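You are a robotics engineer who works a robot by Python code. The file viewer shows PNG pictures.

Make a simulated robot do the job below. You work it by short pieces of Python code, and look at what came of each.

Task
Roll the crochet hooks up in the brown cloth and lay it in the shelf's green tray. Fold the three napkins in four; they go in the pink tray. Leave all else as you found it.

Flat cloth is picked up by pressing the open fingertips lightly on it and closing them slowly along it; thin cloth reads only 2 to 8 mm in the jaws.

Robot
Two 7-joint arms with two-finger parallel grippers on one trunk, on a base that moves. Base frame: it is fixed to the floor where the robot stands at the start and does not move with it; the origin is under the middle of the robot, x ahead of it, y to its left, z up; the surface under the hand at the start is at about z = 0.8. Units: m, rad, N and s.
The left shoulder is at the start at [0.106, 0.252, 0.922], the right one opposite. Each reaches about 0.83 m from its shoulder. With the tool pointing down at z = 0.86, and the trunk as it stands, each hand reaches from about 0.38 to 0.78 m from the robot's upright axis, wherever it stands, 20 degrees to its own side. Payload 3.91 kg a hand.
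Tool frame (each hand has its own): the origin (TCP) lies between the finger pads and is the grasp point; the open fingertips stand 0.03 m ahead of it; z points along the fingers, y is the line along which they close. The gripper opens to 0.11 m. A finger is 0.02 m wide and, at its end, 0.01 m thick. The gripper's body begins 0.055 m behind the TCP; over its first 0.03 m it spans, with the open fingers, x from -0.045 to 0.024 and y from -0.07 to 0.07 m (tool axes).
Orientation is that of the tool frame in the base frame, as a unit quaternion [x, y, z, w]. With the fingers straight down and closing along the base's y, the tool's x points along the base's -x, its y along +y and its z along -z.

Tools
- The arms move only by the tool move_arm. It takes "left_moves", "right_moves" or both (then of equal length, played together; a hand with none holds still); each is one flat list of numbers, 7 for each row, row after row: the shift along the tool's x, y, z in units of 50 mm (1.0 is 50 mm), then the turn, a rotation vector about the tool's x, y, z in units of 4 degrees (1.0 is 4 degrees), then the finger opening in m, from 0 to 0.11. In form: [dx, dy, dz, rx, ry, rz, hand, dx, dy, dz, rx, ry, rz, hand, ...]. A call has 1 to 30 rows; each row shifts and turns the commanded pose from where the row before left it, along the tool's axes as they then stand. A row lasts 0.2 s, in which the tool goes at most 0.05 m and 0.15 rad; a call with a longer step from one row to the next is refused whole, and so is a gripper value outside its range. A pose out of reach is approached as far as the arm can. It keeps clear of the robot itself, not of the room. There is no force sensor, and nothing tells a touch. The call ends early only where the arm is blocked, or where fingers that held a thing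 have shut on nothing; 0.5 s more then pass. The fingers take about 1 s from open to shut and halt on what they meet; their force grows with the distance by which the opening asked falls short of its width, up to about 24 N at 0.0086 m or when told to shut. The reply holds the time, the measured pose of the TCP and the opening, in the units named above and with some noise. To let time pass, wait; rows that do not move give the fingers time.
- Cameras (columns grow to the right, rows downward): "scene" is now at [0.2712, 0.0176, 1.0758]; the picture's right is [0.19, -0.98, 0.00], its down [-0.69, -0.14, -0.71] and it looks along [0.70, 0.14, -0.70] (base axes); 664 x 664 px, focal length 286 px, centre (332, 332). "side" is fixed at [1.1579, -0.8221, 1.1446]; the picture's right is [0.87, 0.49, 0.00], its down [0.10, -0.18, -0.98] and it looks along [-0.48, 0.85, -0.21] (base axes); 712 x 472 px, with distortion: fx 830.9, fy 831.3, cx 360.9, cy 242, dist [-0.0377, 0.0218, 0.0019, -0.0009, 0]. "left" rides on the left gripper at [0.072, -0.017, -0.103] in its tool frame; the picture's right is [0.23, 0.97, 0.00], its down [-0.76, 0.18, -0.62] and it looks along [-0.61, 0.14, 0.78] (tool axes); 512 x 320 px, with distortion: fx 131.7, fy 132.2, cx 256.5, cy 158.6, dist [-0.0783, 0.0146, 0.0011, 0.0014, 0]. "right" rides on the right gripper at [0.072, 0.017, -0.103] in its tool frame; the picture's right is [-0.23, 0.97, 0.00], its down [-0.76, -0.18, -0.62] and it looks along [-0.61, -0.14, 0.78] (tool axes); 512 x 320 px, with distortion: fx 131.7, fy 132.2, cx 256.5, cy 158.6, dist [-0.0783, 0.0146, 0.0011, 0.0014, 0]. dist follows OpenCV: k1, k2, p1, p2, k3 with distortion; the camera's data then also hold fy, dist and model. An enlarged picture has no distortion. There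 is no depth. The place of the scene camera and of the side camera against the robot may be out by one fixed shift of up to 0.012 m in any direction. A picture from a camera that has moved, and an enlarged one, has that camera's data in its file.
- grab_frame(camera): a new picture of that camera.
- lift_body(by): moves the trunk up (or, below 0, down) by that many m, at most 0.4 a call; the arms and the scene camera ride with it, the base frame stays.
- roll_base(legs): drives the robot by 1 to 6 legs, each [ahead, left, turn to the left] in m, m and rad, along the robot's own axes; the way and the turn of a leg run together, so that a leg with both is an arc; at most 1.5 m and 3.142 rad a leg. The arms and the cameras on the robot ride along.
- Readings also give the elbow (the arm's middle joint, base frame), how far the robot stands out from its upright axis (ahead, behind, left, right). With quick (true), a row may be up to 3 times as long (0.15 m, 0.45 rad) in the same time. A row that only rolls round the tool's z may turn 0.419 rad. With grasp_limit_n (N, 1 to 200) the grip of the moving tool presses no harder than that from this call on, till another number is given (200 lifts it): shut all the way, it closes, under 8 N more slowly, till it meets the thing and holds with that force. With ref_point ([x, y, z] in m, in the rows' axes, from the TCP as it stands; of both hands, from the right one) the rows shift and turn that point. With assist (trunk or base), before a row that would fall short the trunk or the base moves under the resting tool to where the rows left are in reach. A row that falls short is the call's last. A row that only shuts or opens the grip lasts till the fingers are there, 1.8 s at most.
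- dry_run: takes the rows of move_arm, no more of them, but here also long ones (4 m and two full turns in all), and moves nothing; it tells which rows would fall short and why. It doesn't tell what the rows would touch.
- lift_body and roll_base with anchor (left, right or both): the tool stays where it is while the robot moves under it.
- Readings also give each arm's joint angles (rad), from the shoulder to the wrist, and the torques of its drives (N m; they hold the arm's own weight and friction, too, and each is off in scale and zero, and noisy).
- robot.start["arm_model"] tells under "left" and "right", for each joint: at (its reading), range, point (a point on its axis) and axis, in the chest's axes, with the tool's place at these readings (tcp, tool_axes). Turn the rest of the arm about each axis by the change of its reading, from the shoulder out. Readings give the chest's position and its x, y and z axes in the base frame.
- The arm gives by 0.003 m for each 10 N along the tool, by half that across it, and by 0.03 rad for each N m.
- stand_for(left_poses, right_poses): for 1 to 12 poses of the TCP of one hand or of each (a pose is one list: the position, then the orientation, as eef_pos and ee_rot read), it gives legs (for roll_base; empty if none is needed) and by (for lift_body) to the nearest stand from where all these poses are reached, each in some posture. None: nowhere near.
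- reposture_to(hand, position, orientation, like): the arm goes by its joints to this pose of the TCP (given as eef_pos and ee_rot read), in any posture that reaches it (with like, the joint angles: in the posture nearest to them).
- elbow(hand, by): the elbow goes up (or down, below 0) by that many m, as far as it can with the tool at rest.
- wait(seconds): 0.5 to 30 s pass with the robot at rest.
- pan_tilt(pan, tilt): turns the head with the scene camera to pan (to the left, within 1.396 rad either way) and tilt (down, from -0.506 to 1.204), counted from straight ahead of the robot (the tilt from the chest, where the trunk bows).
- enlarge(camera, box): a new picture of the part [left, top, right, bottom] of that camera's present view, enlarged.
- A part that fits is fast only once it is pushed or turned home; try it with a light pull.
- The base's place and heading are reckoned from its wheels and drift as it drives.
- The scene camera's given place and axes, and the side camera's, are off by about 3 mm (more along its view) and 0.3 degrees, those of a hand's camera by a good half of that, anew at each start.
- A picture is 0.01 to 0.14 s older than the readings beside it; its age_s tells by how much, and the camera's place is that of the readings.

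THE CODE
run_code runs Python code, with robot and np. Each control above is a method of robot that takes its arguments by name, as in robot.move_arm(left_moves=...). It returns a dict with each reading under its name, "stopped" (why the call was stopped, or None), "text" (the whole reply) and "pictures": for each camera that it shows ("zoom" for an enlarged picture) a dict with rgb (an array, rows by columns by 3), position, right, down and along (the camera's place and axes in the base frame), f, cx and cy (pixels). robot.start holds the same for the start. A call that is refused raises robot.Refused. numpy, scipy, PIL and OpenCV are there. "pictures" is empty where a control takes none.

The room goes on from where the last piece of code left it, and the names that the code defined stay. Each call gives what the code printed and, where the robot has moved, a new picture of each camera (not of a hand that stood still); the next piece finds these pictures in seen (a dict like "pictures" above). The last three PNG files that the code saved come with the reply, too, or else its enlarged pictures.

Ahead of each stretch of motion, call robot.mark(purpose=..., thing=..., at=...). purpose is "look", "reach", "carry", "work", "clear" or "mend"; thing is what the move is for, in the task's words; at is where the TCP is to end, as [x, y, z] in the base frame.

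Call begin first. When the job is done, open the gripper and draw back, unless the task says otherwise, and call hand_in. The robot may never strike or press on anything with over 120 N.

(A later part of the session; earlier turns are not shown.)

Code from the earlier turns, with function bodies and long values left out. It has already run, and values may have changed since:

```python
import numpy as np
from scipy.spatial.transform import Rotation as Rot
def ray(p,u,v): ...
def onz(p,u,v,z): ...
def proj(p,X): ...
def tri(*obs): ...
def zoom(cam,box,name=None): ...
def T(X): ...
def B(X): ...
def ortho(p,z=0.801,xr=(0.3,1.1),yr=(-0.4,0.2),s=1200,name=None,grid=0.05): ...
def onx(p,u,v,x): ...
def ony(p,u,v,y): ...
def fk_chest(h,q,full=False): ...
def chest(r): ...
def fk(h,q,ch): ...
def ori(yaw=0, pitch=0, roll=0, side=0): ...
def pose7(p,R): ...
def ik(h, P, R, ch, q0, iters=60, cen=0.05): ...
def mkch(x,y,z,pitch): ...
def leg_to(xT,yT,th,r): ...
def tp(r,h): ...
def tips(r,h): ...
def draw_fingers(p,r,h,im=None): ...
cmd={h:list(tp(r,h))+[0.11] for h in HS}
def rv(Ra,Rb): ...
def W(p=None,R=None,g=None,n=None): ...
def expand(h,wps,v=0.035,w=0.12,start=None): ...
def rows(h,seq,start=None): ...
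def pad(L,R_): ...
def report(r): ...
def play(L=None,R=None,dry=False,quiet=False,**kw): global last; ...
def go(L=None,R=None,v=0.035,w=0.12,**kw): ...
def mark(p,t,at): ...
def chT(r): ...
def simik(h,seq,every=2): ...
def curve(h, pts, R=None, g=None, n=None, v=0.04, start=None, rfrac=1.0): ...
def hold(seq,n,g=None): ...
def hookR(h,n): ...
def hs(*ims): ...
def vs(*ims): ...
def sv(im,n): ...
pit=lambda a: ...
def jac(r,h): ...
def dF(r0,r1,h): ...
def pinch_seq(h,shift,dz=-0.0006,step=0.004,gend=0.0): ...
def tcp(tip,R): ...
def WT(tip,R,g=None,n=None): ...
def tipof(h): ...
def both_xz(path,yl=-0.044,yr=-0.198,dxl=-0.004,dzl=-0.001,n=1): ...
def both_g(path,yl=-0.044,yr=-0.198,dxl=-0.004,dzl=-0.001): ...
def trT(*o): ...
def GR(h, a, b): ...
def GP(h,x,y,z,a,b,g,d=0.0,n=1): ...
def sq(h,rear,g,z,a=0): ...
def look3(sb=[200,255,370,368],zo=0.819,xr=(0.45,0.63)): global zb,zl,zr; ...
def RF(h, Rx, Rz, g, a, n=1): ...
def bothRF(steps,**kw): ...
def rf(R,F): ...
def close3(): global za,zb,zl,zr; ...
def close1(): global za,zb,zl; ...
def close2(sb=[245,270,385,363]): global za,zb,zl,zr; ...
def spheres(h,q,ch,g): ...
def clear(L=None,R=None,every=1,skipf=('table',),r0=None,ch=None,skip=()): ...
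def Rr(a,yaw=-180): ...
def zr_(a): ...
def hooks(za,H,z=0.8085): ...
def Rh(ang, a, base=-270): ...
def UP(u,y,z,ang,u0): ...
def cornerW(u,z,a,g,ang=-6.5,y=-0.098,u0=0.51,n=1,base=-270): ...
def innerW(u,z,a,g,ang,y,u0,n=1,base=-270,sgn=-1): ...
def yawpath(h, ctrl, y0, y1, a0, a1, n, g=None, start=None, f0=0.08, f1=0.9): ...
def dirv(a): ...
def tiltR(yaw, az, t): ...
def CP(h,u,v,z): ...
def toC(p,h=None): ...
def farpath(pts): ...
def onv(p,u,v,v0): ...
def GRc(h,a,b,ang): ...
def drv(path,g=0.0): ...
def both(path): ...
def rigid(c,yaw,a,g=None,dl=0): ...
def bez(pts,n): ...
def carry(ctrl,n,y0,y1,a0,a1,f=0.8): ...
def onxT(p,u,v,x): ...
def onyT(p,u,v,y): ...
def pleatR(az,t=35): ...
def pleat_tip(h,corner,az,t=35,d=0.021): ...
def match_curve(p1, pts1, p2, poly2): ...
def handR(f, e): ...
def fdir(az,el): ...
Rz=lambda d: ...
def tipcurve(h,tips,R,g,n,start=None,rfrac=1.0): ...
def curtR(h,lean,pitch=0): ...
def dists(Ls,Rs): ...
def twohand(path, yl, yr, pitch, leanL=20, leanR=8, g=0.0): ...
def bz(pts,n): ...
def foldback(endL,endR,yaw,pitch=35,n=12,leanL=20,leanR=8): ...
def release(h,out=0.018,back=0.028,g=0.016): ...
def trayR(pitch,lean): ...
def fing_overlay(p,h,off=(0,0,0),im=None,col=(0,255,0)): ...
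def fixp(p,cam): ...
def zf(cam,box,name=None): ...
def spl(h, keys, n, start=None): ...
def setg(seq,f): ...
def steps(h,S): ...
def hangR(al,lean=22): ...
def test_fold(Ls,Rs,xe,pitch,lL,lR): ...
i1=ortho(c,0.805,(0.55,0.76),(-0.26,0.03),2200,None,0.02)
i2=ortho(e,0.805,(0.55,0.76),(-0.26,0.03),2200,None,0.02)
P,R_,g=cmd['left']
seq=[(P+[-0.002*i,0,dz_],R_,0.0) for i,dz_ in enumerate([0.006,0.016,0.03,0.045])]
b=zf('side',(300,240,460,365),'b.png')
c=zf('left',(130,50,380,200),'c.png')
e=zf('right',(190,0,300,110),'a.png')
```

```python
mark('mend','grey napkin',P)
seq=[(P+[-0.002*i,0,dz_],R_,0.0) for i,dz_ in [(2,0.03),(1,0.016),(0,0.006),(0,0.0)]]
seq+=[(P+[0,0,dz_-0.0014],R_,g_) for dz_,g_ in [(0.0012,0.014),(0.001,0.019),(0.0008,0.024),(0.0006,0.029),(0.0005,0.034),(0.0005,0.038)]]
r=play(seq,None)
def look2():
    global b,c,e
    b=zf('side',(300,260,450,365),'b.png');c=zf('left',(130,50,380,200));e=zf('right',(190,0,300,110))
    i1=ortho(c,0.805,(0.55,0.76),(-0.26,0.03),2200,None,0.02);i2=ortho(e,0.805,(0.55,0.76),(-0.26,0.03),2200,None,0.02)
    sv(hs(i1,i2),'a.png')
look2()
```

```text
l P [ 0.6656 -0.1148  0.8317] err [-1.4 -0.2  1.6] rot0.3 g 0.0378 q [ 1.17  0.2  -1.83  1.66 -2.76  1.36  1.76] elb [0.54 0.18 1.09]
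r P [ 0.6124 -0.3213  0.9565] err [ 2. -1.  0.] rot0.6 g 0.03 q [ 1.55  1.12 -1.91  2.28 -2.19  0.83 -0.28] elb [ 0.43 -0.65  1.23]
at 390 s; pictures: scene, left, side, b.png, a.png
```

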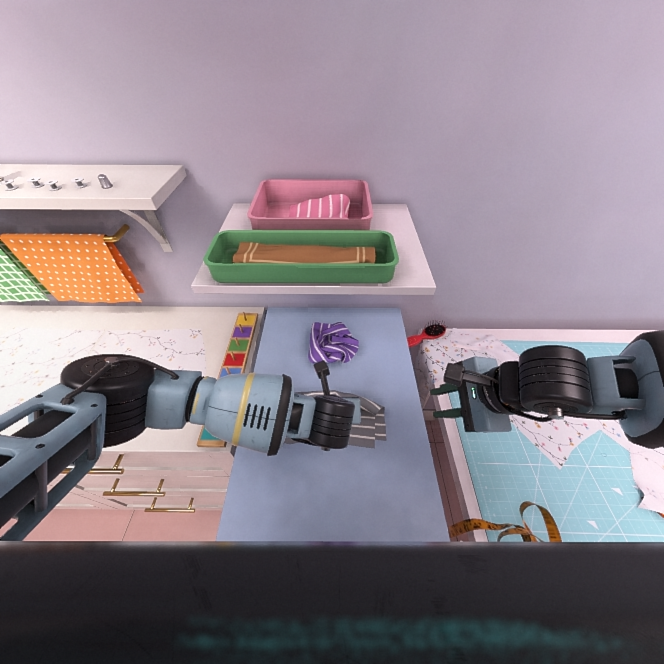

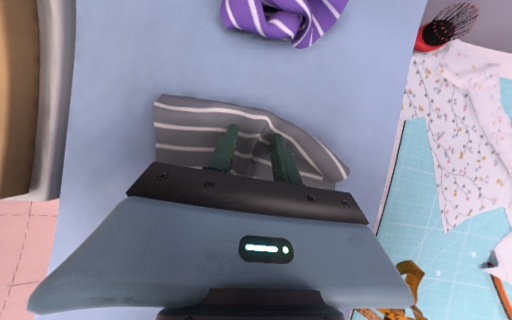

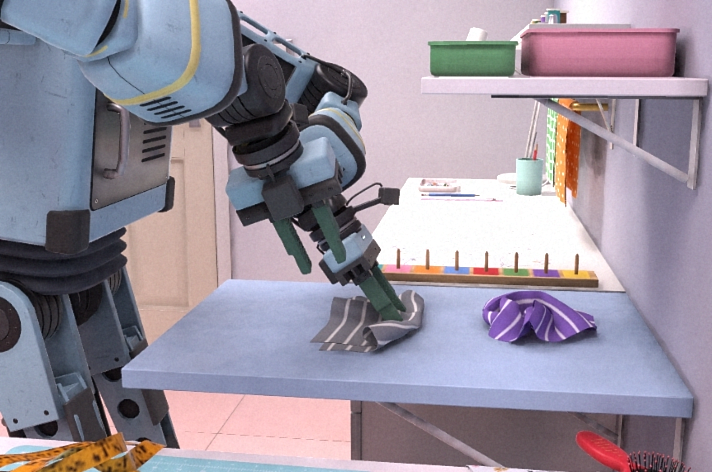

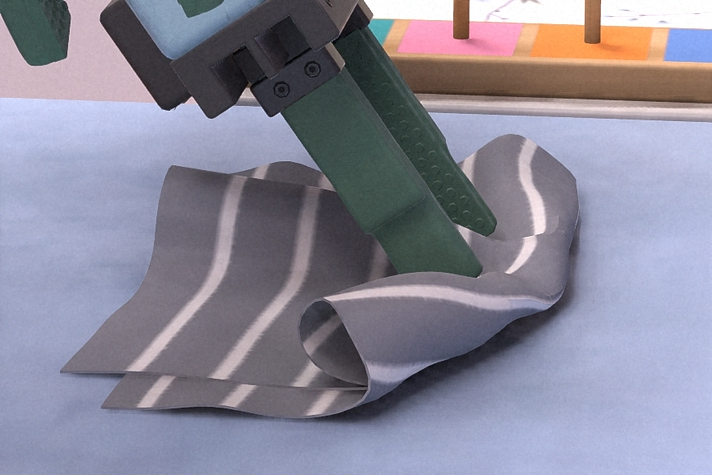

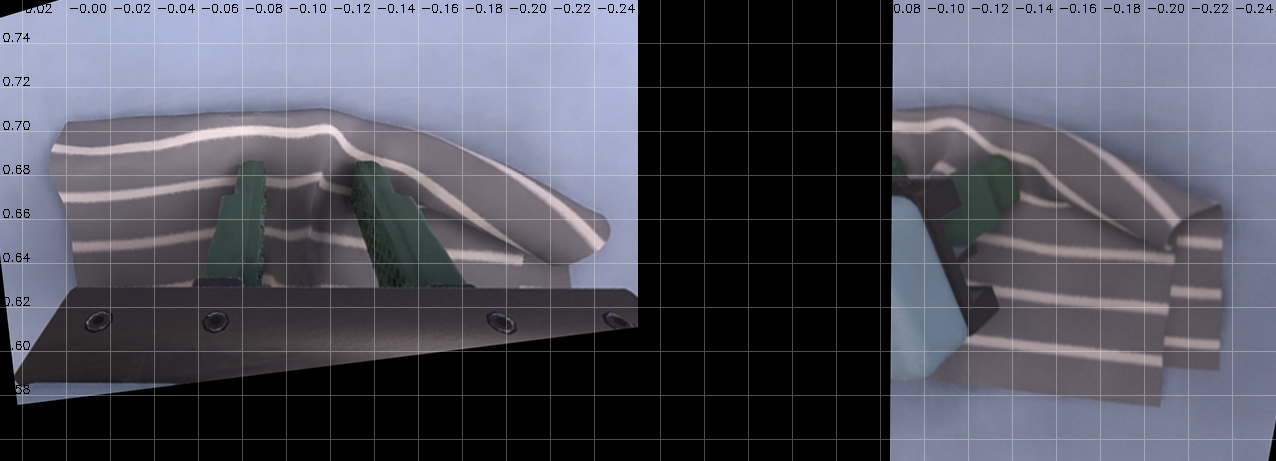

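```python
P,R_,g=cmd['left']
seq=[(P+[0,-(g_-g)/2,-0.0003],R_,g_) for g_ in np.linspace(0.044,0.078,7)]
r=play(seq,None);look2()
```

```text
l P [ 0.6662 -0.1335  0.832 ] err [-0.8  1.1  2.2] rot0.2 g 0.0776 q [ 1.18  0.14 -1.84  1.61 -2.74  1.37  1.77] elb [0.55 0.16 1.09]
r P [ 0.6123 -0.321   0.9566] err [ 1.9 -0.8  0.1] rot0.6 g 0.03 q [ 1.55  1.12 -1.9   2.29 -2.19  0.84 -0.28] elb [ 0.43 -0.65  1.22]
at 392 s; pictures: scene, left, side, b.png, a.png
```

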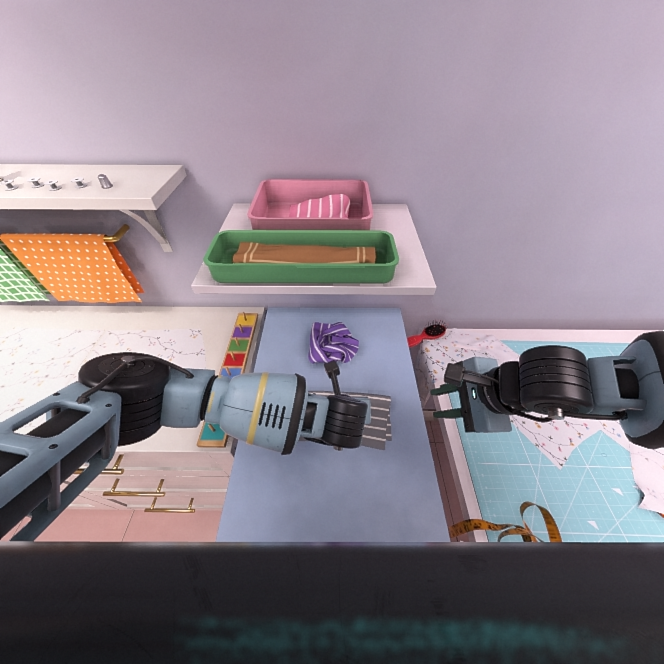

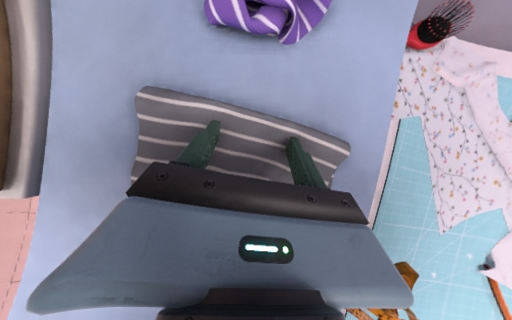

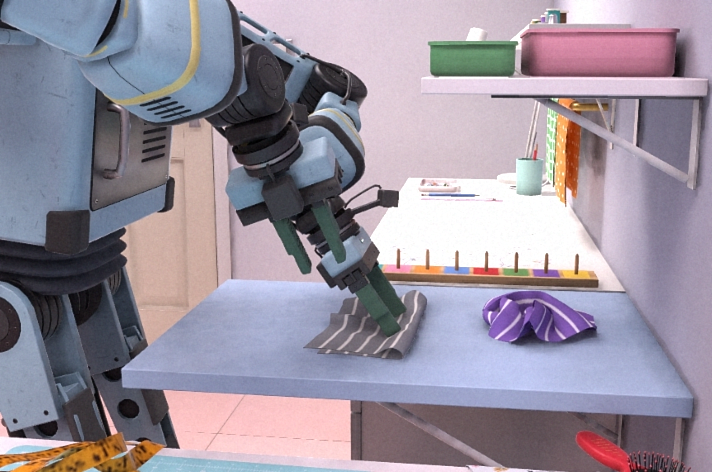

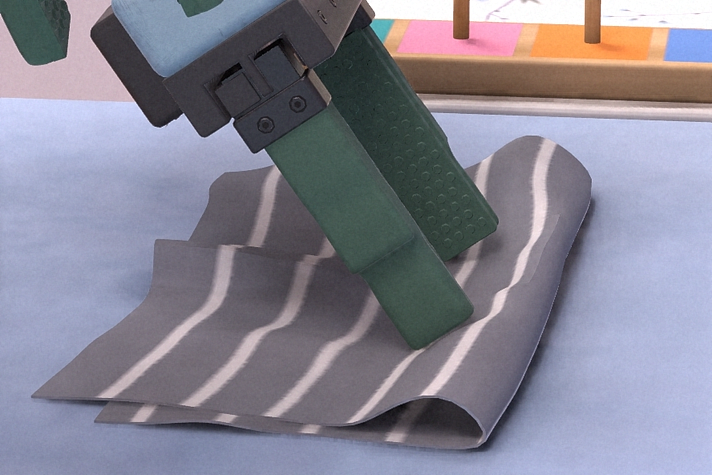

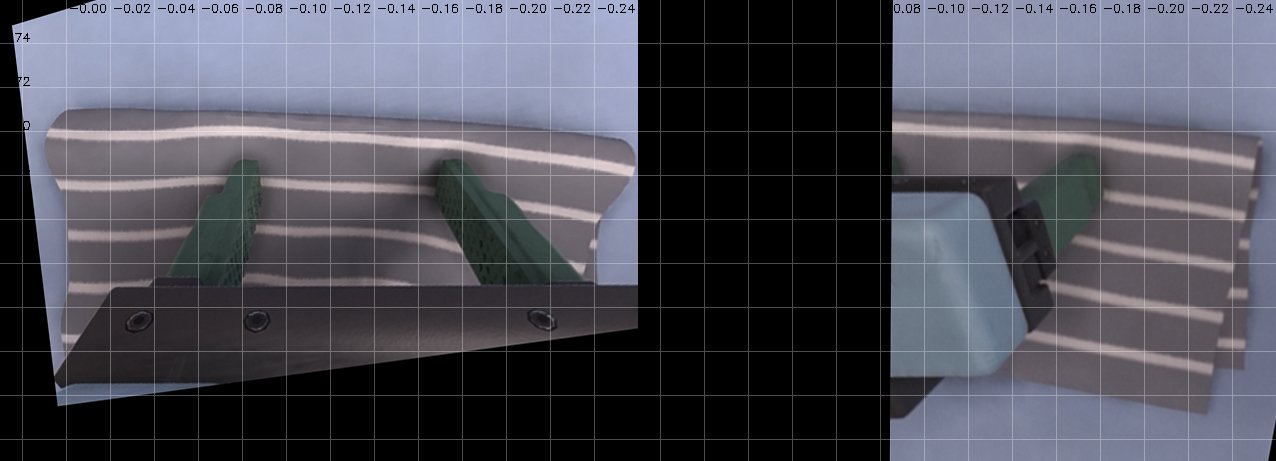

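```python
P,R_,g=cmd['left'];t=tipof('left')
R2=Rz(-2)@Rot.from_euler('x',0.2,degrees=True).as_matrix()@R_
t2=np.array([t[0]-0.005,-0.1248,0.8050])
seq=[(tcp(t+[0,0,0.007],R_),R_,0.078),(tcp(t2+[0.001,-0.002,0.010],R2),R2,0.066),(tcp(t2+[0,0,0.008],R2),R2,0.066),(tcp(t2+[0,0,0.003],R2),R2,0.066),(tcp(t2,R2),R2,0.066)]
seq+=[(tcp(t2+[0,0,-0.00003*(i+1)],R2),R2,g_) for i,g_ in enumerate(np.linspace(0.062,0.038,7))]
mark('mend','grey napkin',seq[-1][0])
r=play(seq,None);look2()
```

```text
l P [ 0.6613 -0.1246  0.8318] err [-0.7 -0.3  2.4] rot0.4 g 0.0378 q [ 1.18  0.18 -1.85  1.66 -2.76  1.36  1.76] elb [0.54 0.17 1.09]
r P [ 0.6126 -0.3217  0.9567] err [ 2.2 -1.4  0.2] rot0.6 g 0.03 q [ 1.55  1.12 -1.9   2.29 -2.19  0.84 -0.28] elb [ 0.43 -0.65  1.23]
at 395 s; pictures: scene, left, side, b.png, a.png
```

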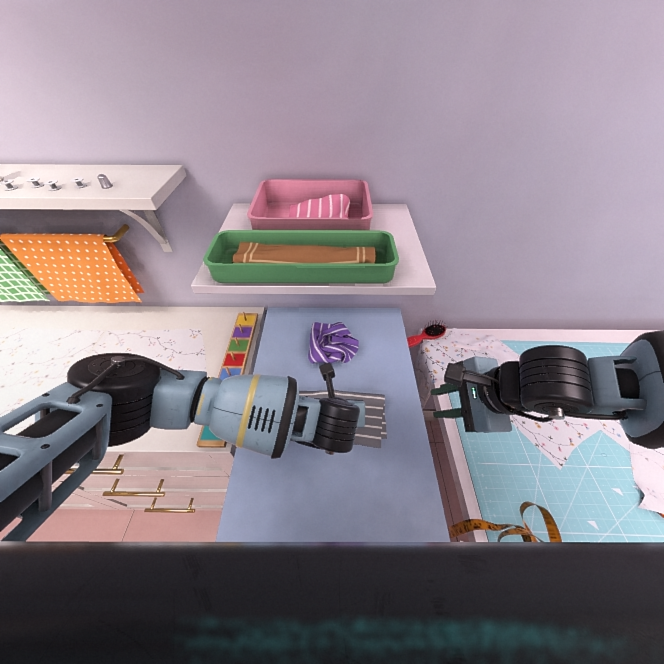

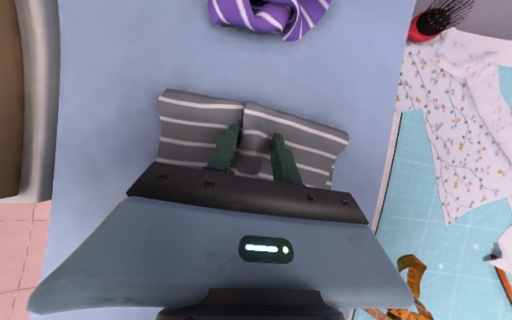

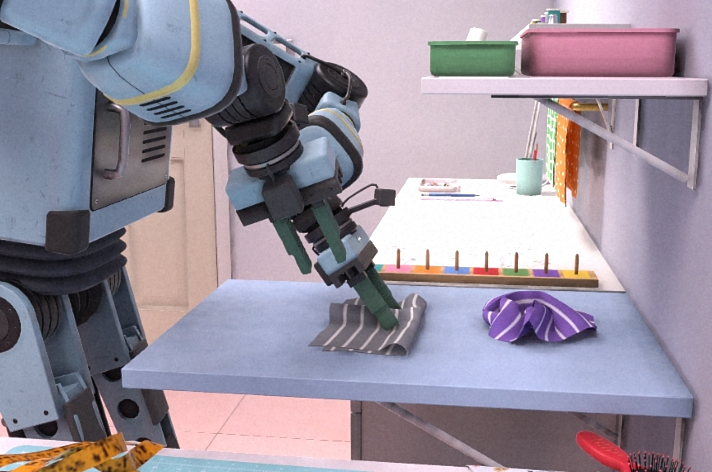

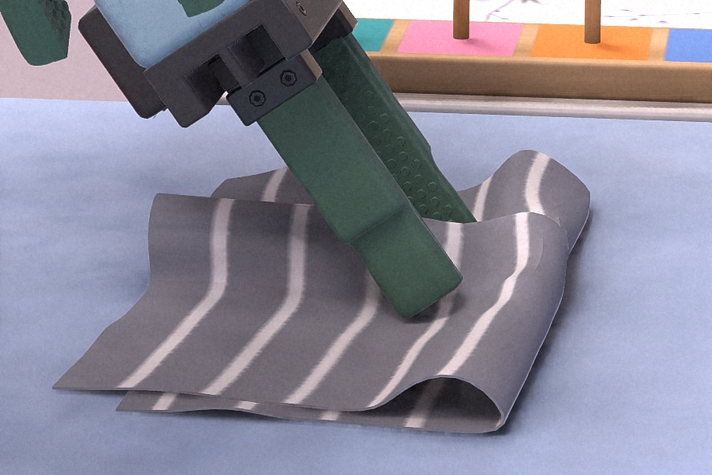

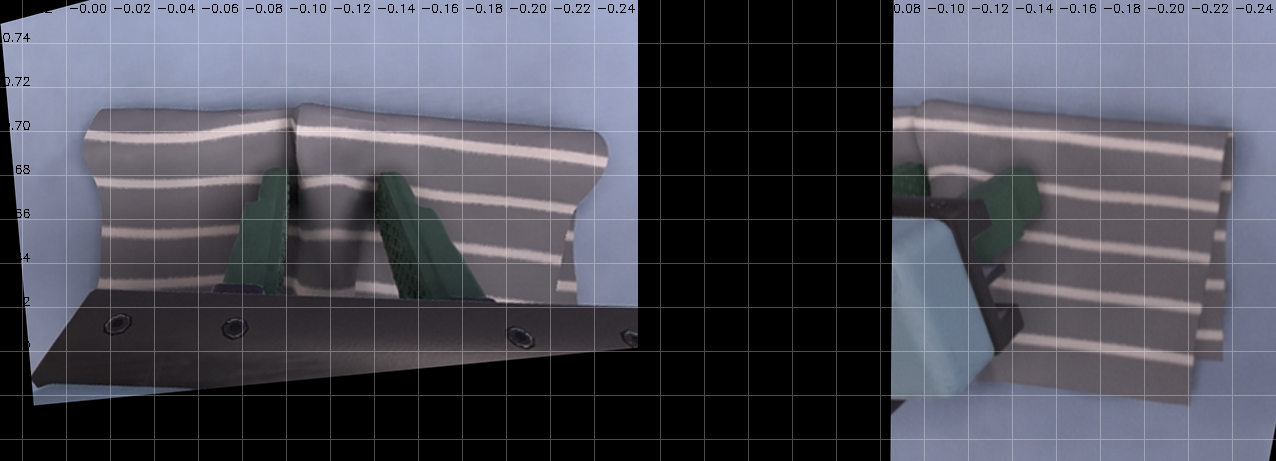

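```python
P,R_,g=cmd['left']
seq=[(P+[0,0,-0.00005*(i+1)],R_,g_) for i,g_ in enumerate([0.034,0.030,0.026,0.022])]
r=play(seq,None);look2()
```

```text
l P [ 0.6616 -0.1244  0.8318] err [-0.4 -0.1  2.6] rot0.3 g 0.0221 q [ 1.18  0.18 -1.84  1.66 -2.76  1.36  1.75] elb [0.55 0.17 1.09]
r P [ 0.6125 -0.3214  0.9567] err [ 2.2 -1.2  0.2] rot0.6 g 0.03 q [ 1.55  1.12 -1.9   2.29 -2.19  0.84 -0.28] elb [ 0.43 -0.65  1.23]
at 397 s; pictures: scene, left, side, b.png, a.png
```

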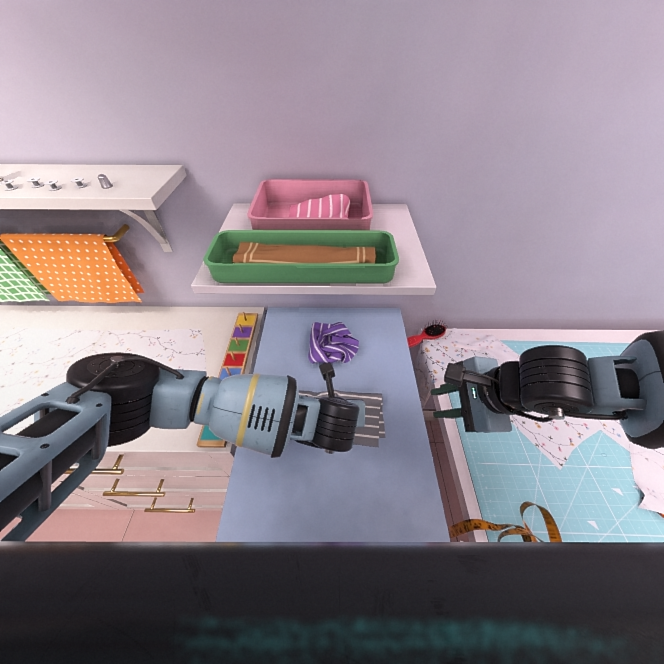

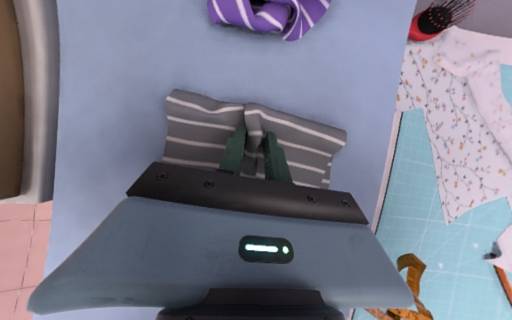

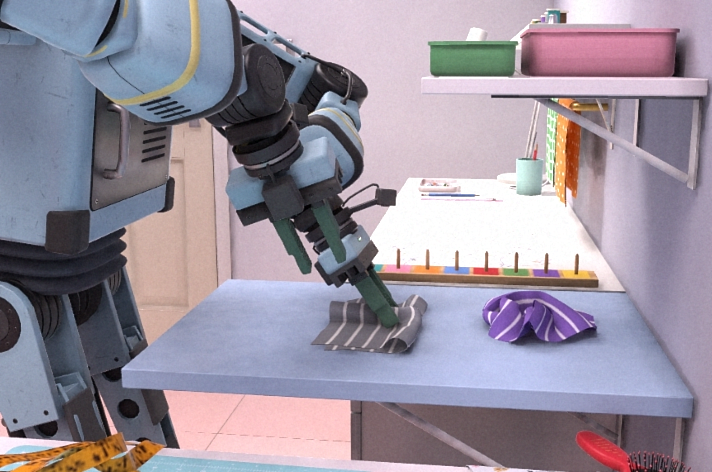

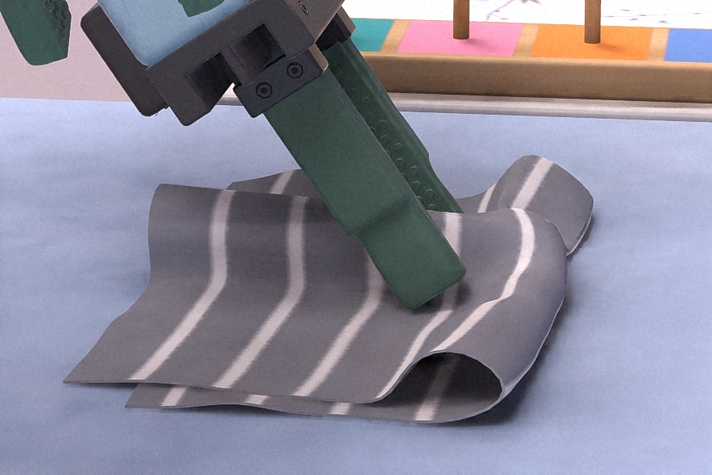

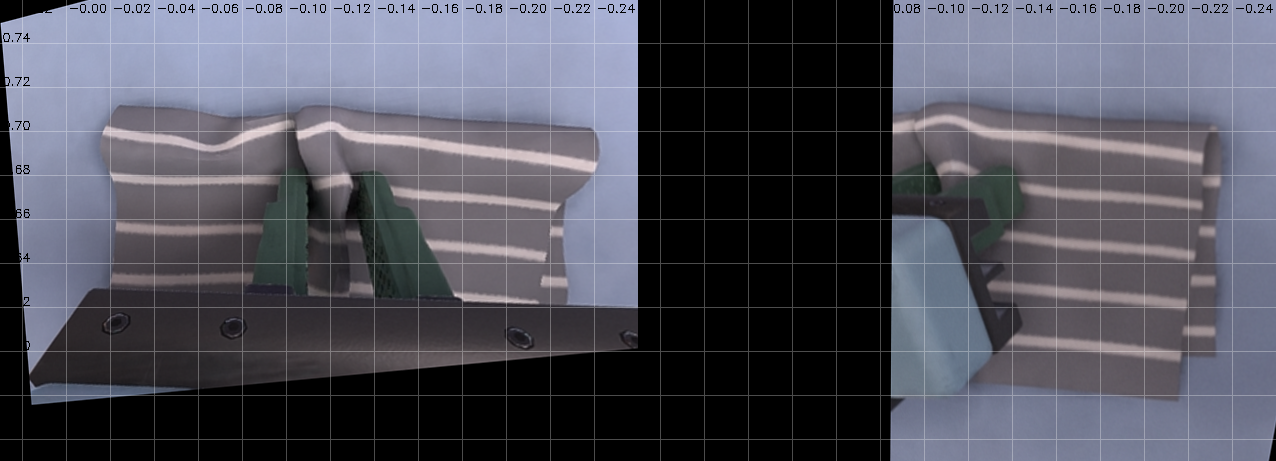

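```python
P,R_,g=cmd['left']
seq=[(P+[0,0,0.0045],R_,0.022),(P+[0,0,0.005],R_,0.0),(P+[0,0,0.005],R_,0.0)]
mark('reach','grey napkin',seq[-1][0])
r=play(seq,None);look2()
```

```text
l P [ 0.6615 -0.1242  0.8357] err [-0.5  0.2  1.5] rot0.3 g 0.0025 q [ 1.18  0.18 -1.84  1.67 -2.76  1.36  1.75] elb [0.55 0.17 1.09]
r P [ 0.6128 -0.3216  0.9567] err [ 2.5 -1.3  0.2] rot0.6 g 0.03 q [ 1.55  1.12 -1.9   2.29 -2.19  0.84 -0.28] elb [ 0.43 -0.65  1.23]
at 398 s; pictures: scene, left, side, b.png, a.png
```

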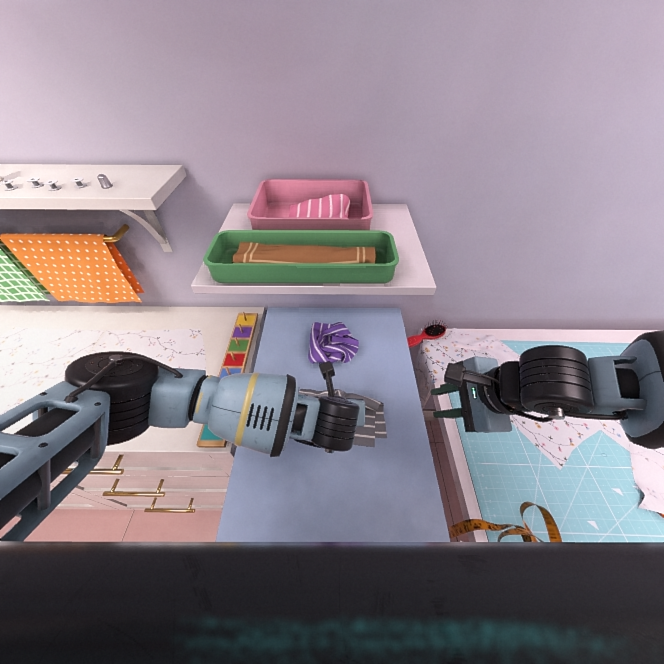

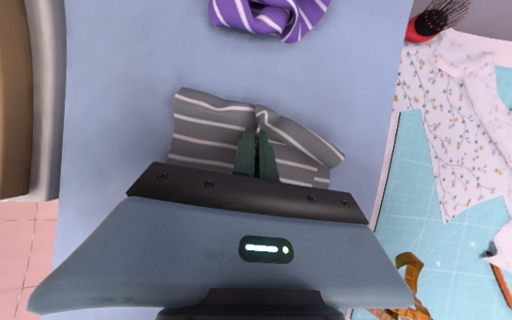

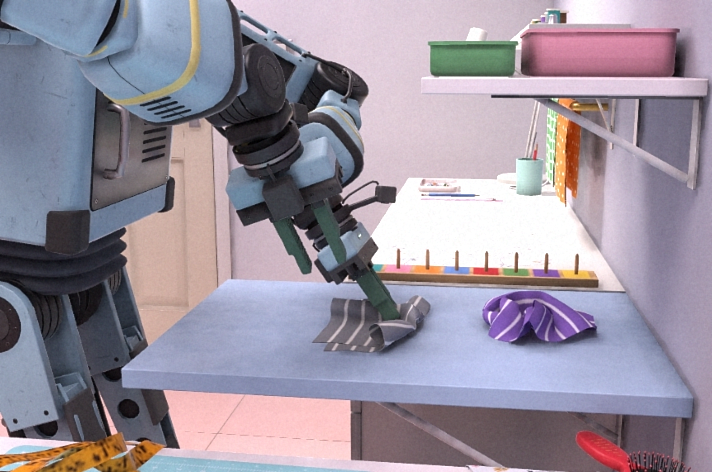

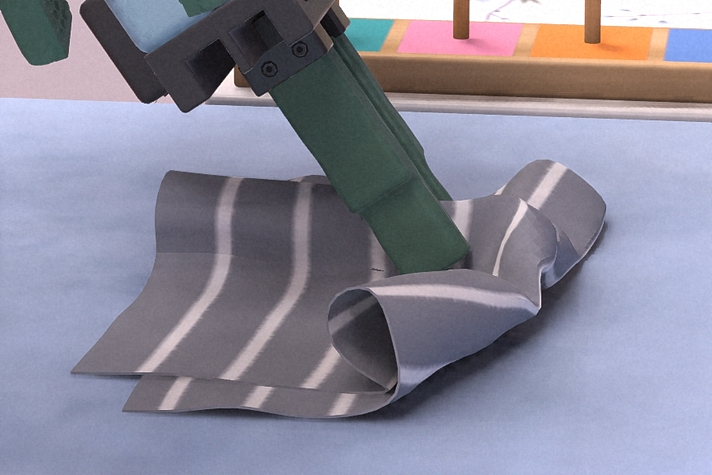

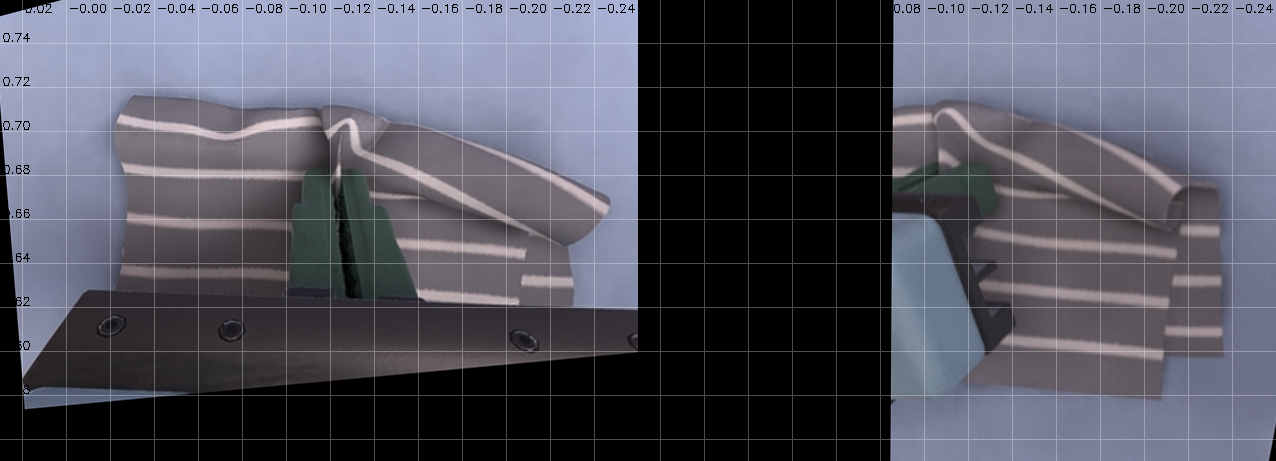

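```python
P,R_,g=cmd['left'];P0=P-[0,0,0.0045]
mark('mend','grey napkin',P0)
seq=[(P0+[0,0,0.002],R_,0.012),(P0,R_,0.018)]
seq+=[(P0+[0,-(g_-0.018)/2*0.6,0],R_,g_) for g_ in np.linspace(0.026,0.080,9)]
r=play(seq,None);look2()
```

```text
l P [ 0.6614 -0.1423  0.832 ] err [-0.6  0.7  2.3] rot0.3 g 0.0795 q [ 1.17  0.12 -1.83  1.61 -2.76  1.38  1.75] elb [0.54 0.15 1.08]
r P [ 0.6126 -0.3215  0.9567] err [ 2.3 -1.2  0.2] rot0.6 g 0.03 q [ 1.55  1.12 -1.91  2.29 -2.19  0.84 -0.28] elb [ 0.43 -0.65  1.23]
at 401 s; pictures: scene, left, side, b.png, a.png
```

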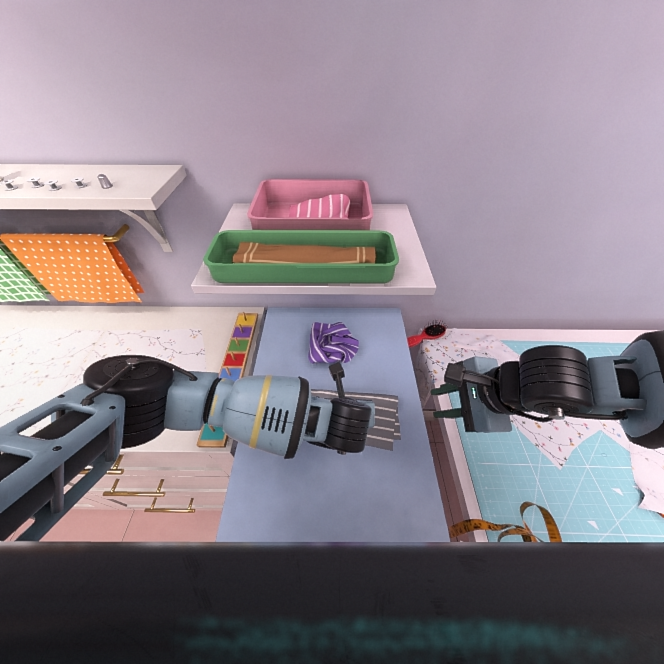

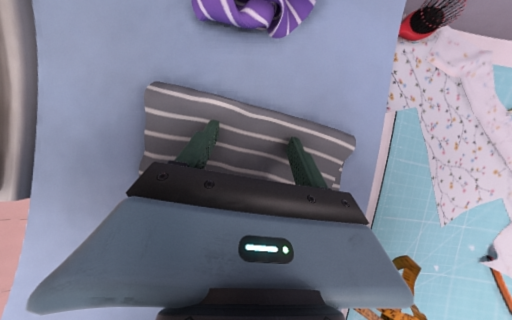

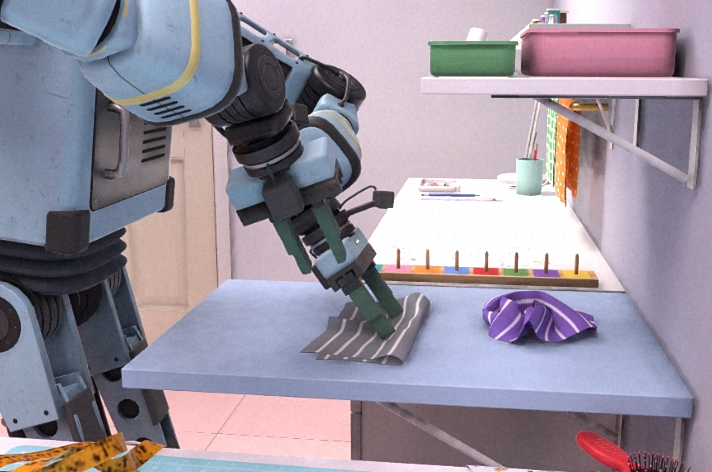

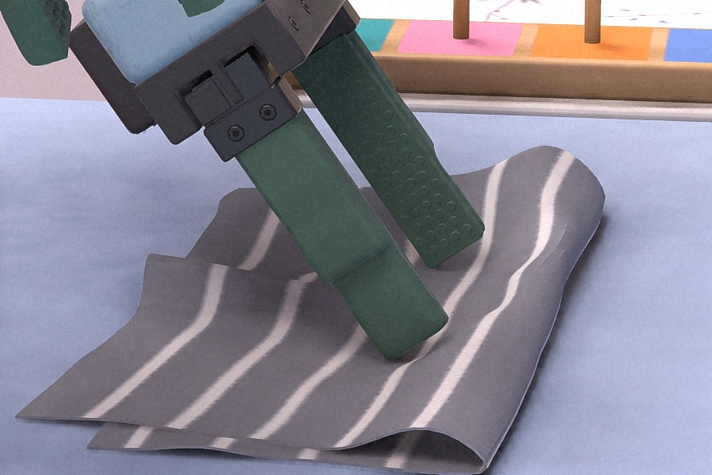

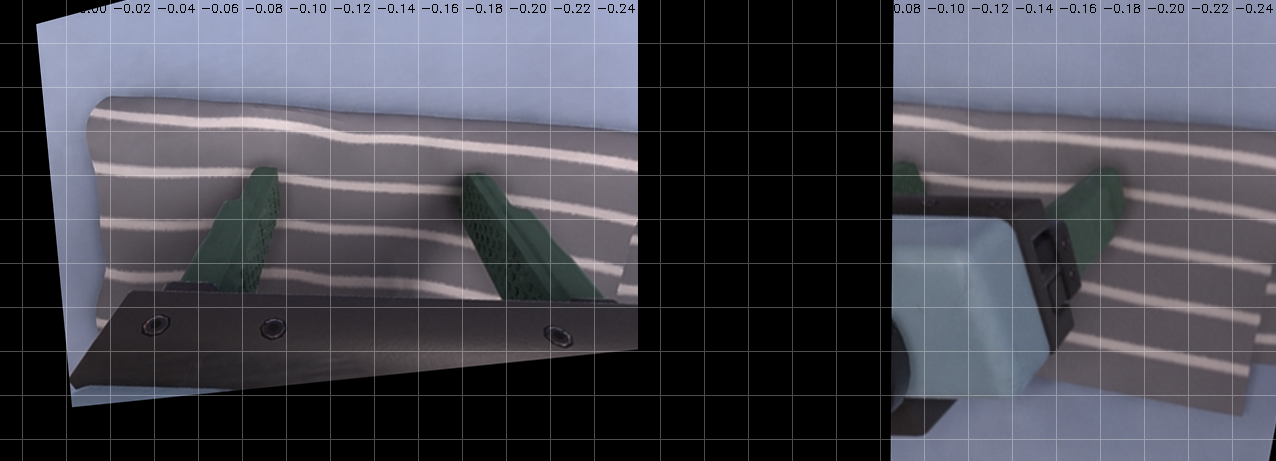

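```python
P,R_,g=cmd['left'];t=tipof('left')
R2=Rz(-2)@R_;ey=R2[:,1]*np.sign(R2[1,1]);ey[2]=0
t2=np.array([0.6684,-0.137,0.8049]);print(t,ey)
seq=[(tcp(t+[0,0,0.007],R_),R_,0.079),(tcp(t2+[0.003,-0.002,0.012],R2),R2,0.052),(tcp(t2+[0,0,0.012],R2),R2,0.052),(tcp(t2+[0,0,0.008],R2),R2,0.052),(tcp(t2+[0,0,0.003],R2),R2,0.052),(tcp(t2,R2),R2,0.052)]
seq+=[(tcp(t2-ey*(g_-0.052)/2,R2),R2,g_) for g_ in (0.056,0.060,0.064)]
t3=t2-ey*0.006
seq+=[(tcp(t3-ey*(0.064-g_)/2+[0,0,-0.0002],R2),R2,g_) for g_ in np.linspace(0.060,0.028,9)]
clear(seq,None)
r=play(seq,None)
def look2():
    global b,c,e
    b=zf('side',(290,260,450,375),'b.png');c=zf('left',(130,50,380,200));e=zf('right',(190,0,300,125))
    i1=ortho(c,0.805,(0.55,0.76),(-0.29,0.0),2200,None,0.02);i2=ortho(e,0.805,(0.55,0.76),(-0.29,0.0),2200,None,0.02)
    sv(hs(i1,i2),'a.png')
look2()
```

```text
[ 0.6792 -0.1434  0.8051] [0.0698 0.9975 0.    ]
{} jointmargin {'left': np.float64(0.22)}
l P [ 0.6485 -0.1591  0.832 ] err [-1.   0.8  2.7] rot0.5 g 0.0277 q [ 1.19  0.08 -1.88  1.61 -2.74  1.37  1.78] elb [0.55 0.14 1.09]
r P [ 0.6126 -0.3215  0.9566] err [ 2.3 -1.2  0.1] rot0.6 g 0.03 q [ 1.55  1.12 -1.91  2.29 -2.19  0.83 -0.28] elb [ 0.43 -0.65  1.23]
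at 405 s; pictures: scene, left, side, b.png, a.png
```

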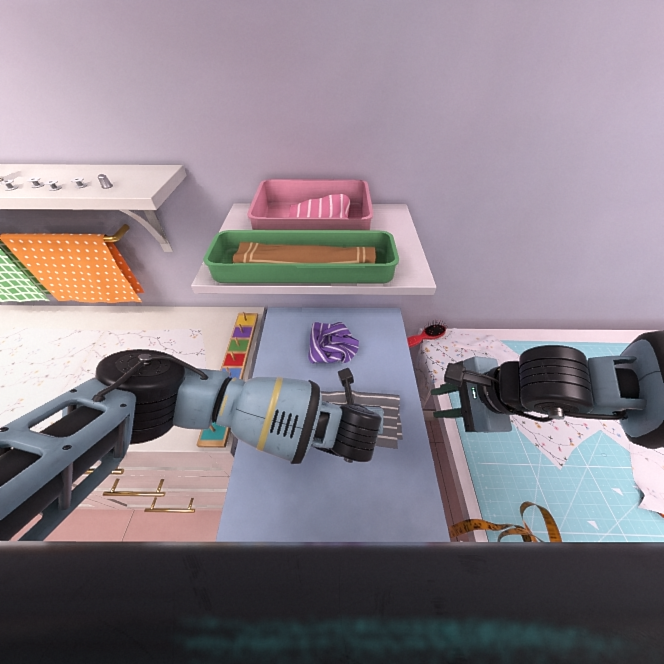

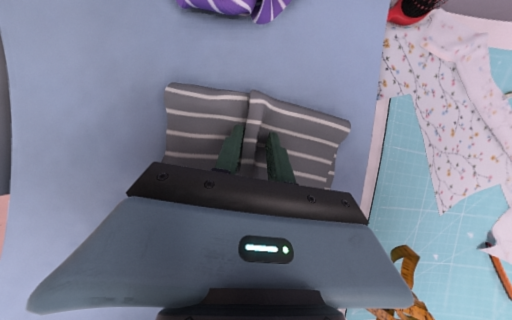

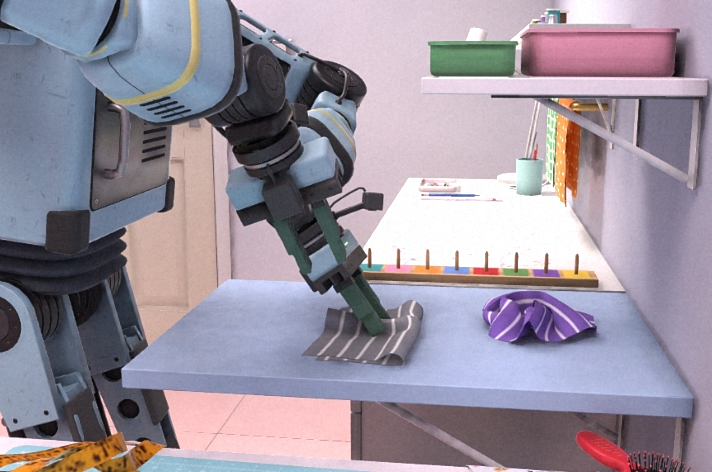

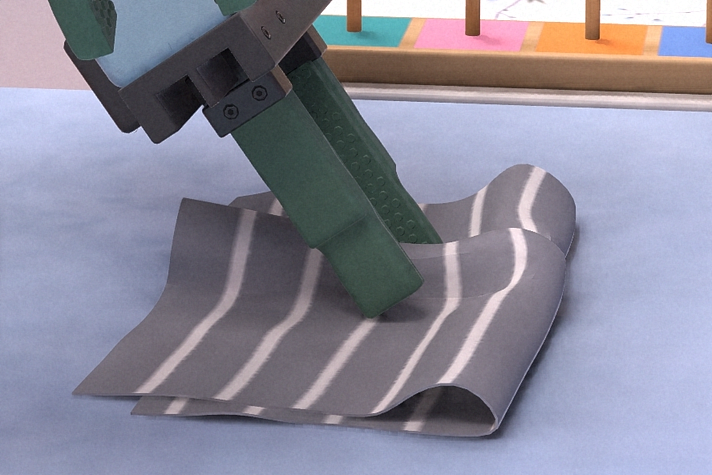

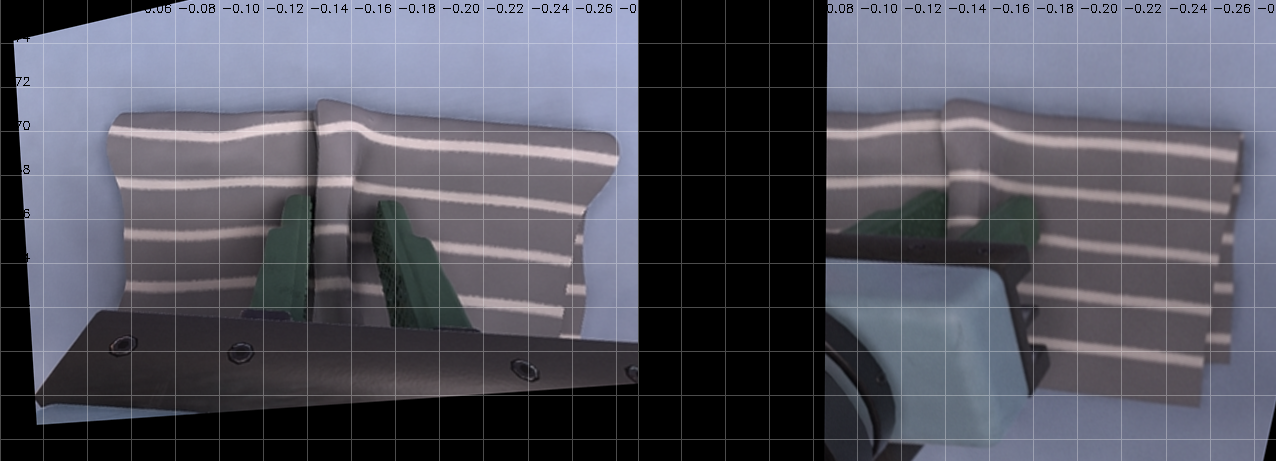

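```python
P,R_,g=cmd['left']
seq=[(P-ey*(g-g_)/2,R_,g_) for g_ in (0.024,0.020,0.016,0.0125)]
seq+=[(P-ey*(g-0.003)/2,R_,0.0)]*2
mark('reach','grey napkin',seq[-1][0])
r=play(seq,None);look2()
```

```text
l P [ 0.6476 -0.1716  0.832 ] err [-1.1  0.8  2.7] rot0.3 g 0.0109 q [ 1.21  0.04 -1.9   1.57 -2.71  1.36  1.8 ] elb [0.55 0.12 1.09]
r P [ 0.6126 -0.3217  0.9567] err [ 2.2 -1.4  0.2] rot0.6 g 0.03 q [ 1.55  1.12 -1.91  2.28 -2.19  0.83 -0.28] elb [ 0.43 -0.65  1.23]
at 406 s; pictures: scene, left, side, b.png, a.png
```

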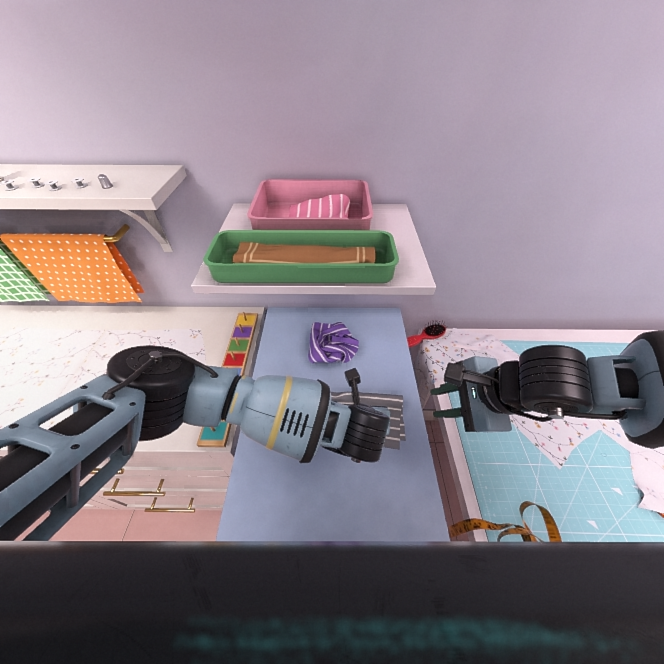

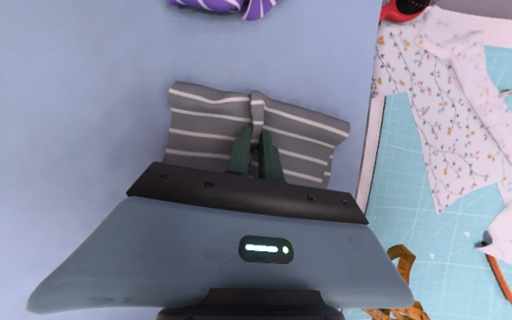

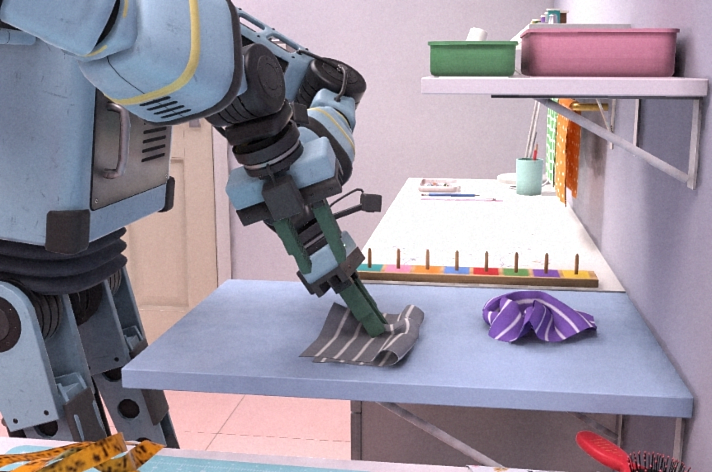

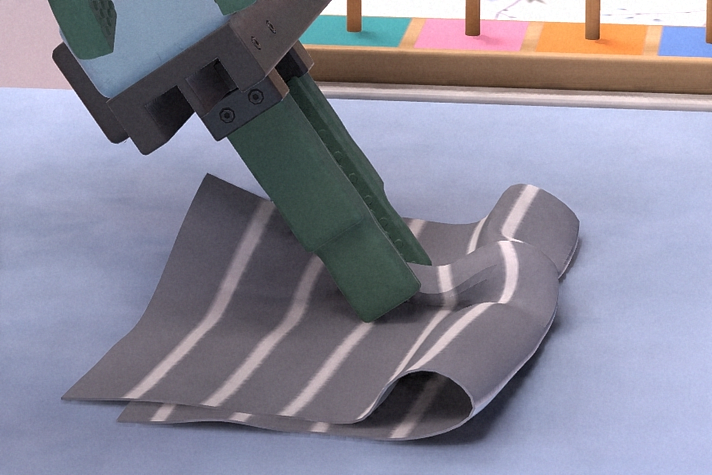

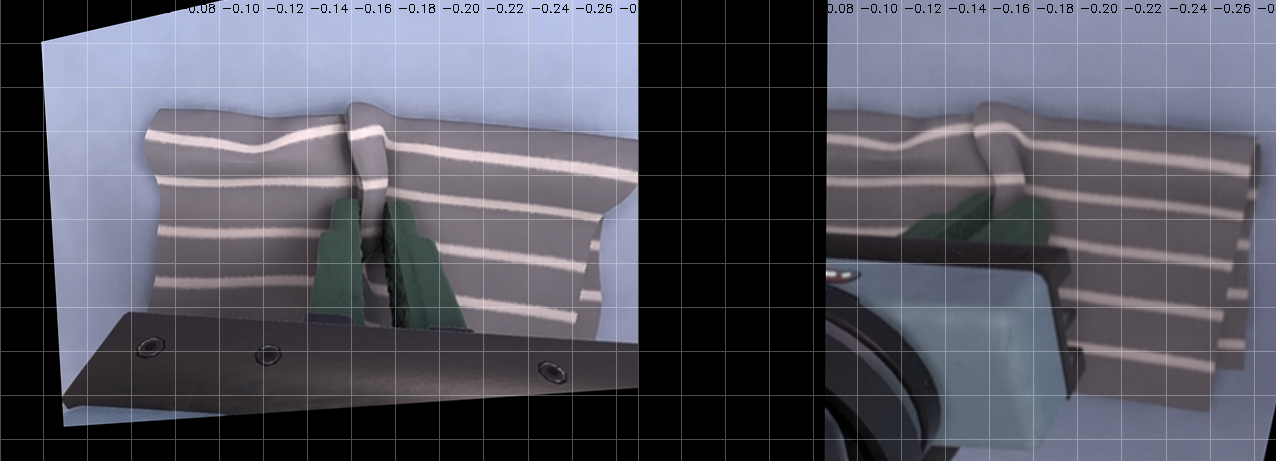

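```python
P,R_,g=cmd['left']
seq=[(P+[-0.001*i,0.002*i,dz_],R_,0.0) for i,dz_ in enumerate([0.004,0.008,0.016,0.03,0.045])]
mark('carry','grey napkin',seq[-1][0])
r=play(seq,None)
b=zf('side',(280,240,450,375),'b.png');c=zf('left',(150,60,360,200),'c.png');e=zf('right',(190,0,300,125),'a.png')
```

```text
l P [ 0.6437 -0.1641  0.876 ] err [-1.   0.3  1.7] rot0.1 g 0.0087 q [ 1.27  0.08 -1.85  1.72 -2.66  1.45  1.78] elb [0.56 0.14 1.11]
r P [ 0.6128 -0.3216  0.9567] err [ 2.4 -1.4  0.2] rot0.6 g 0.03 q [ 1.55  1.12 -1.91  2.28 -2.19  0.83 -0.28] elb [ 0.43 -0.65  1.23]
at 408 s; pictures: scene, left, side, b.png, c.png, a.png
```

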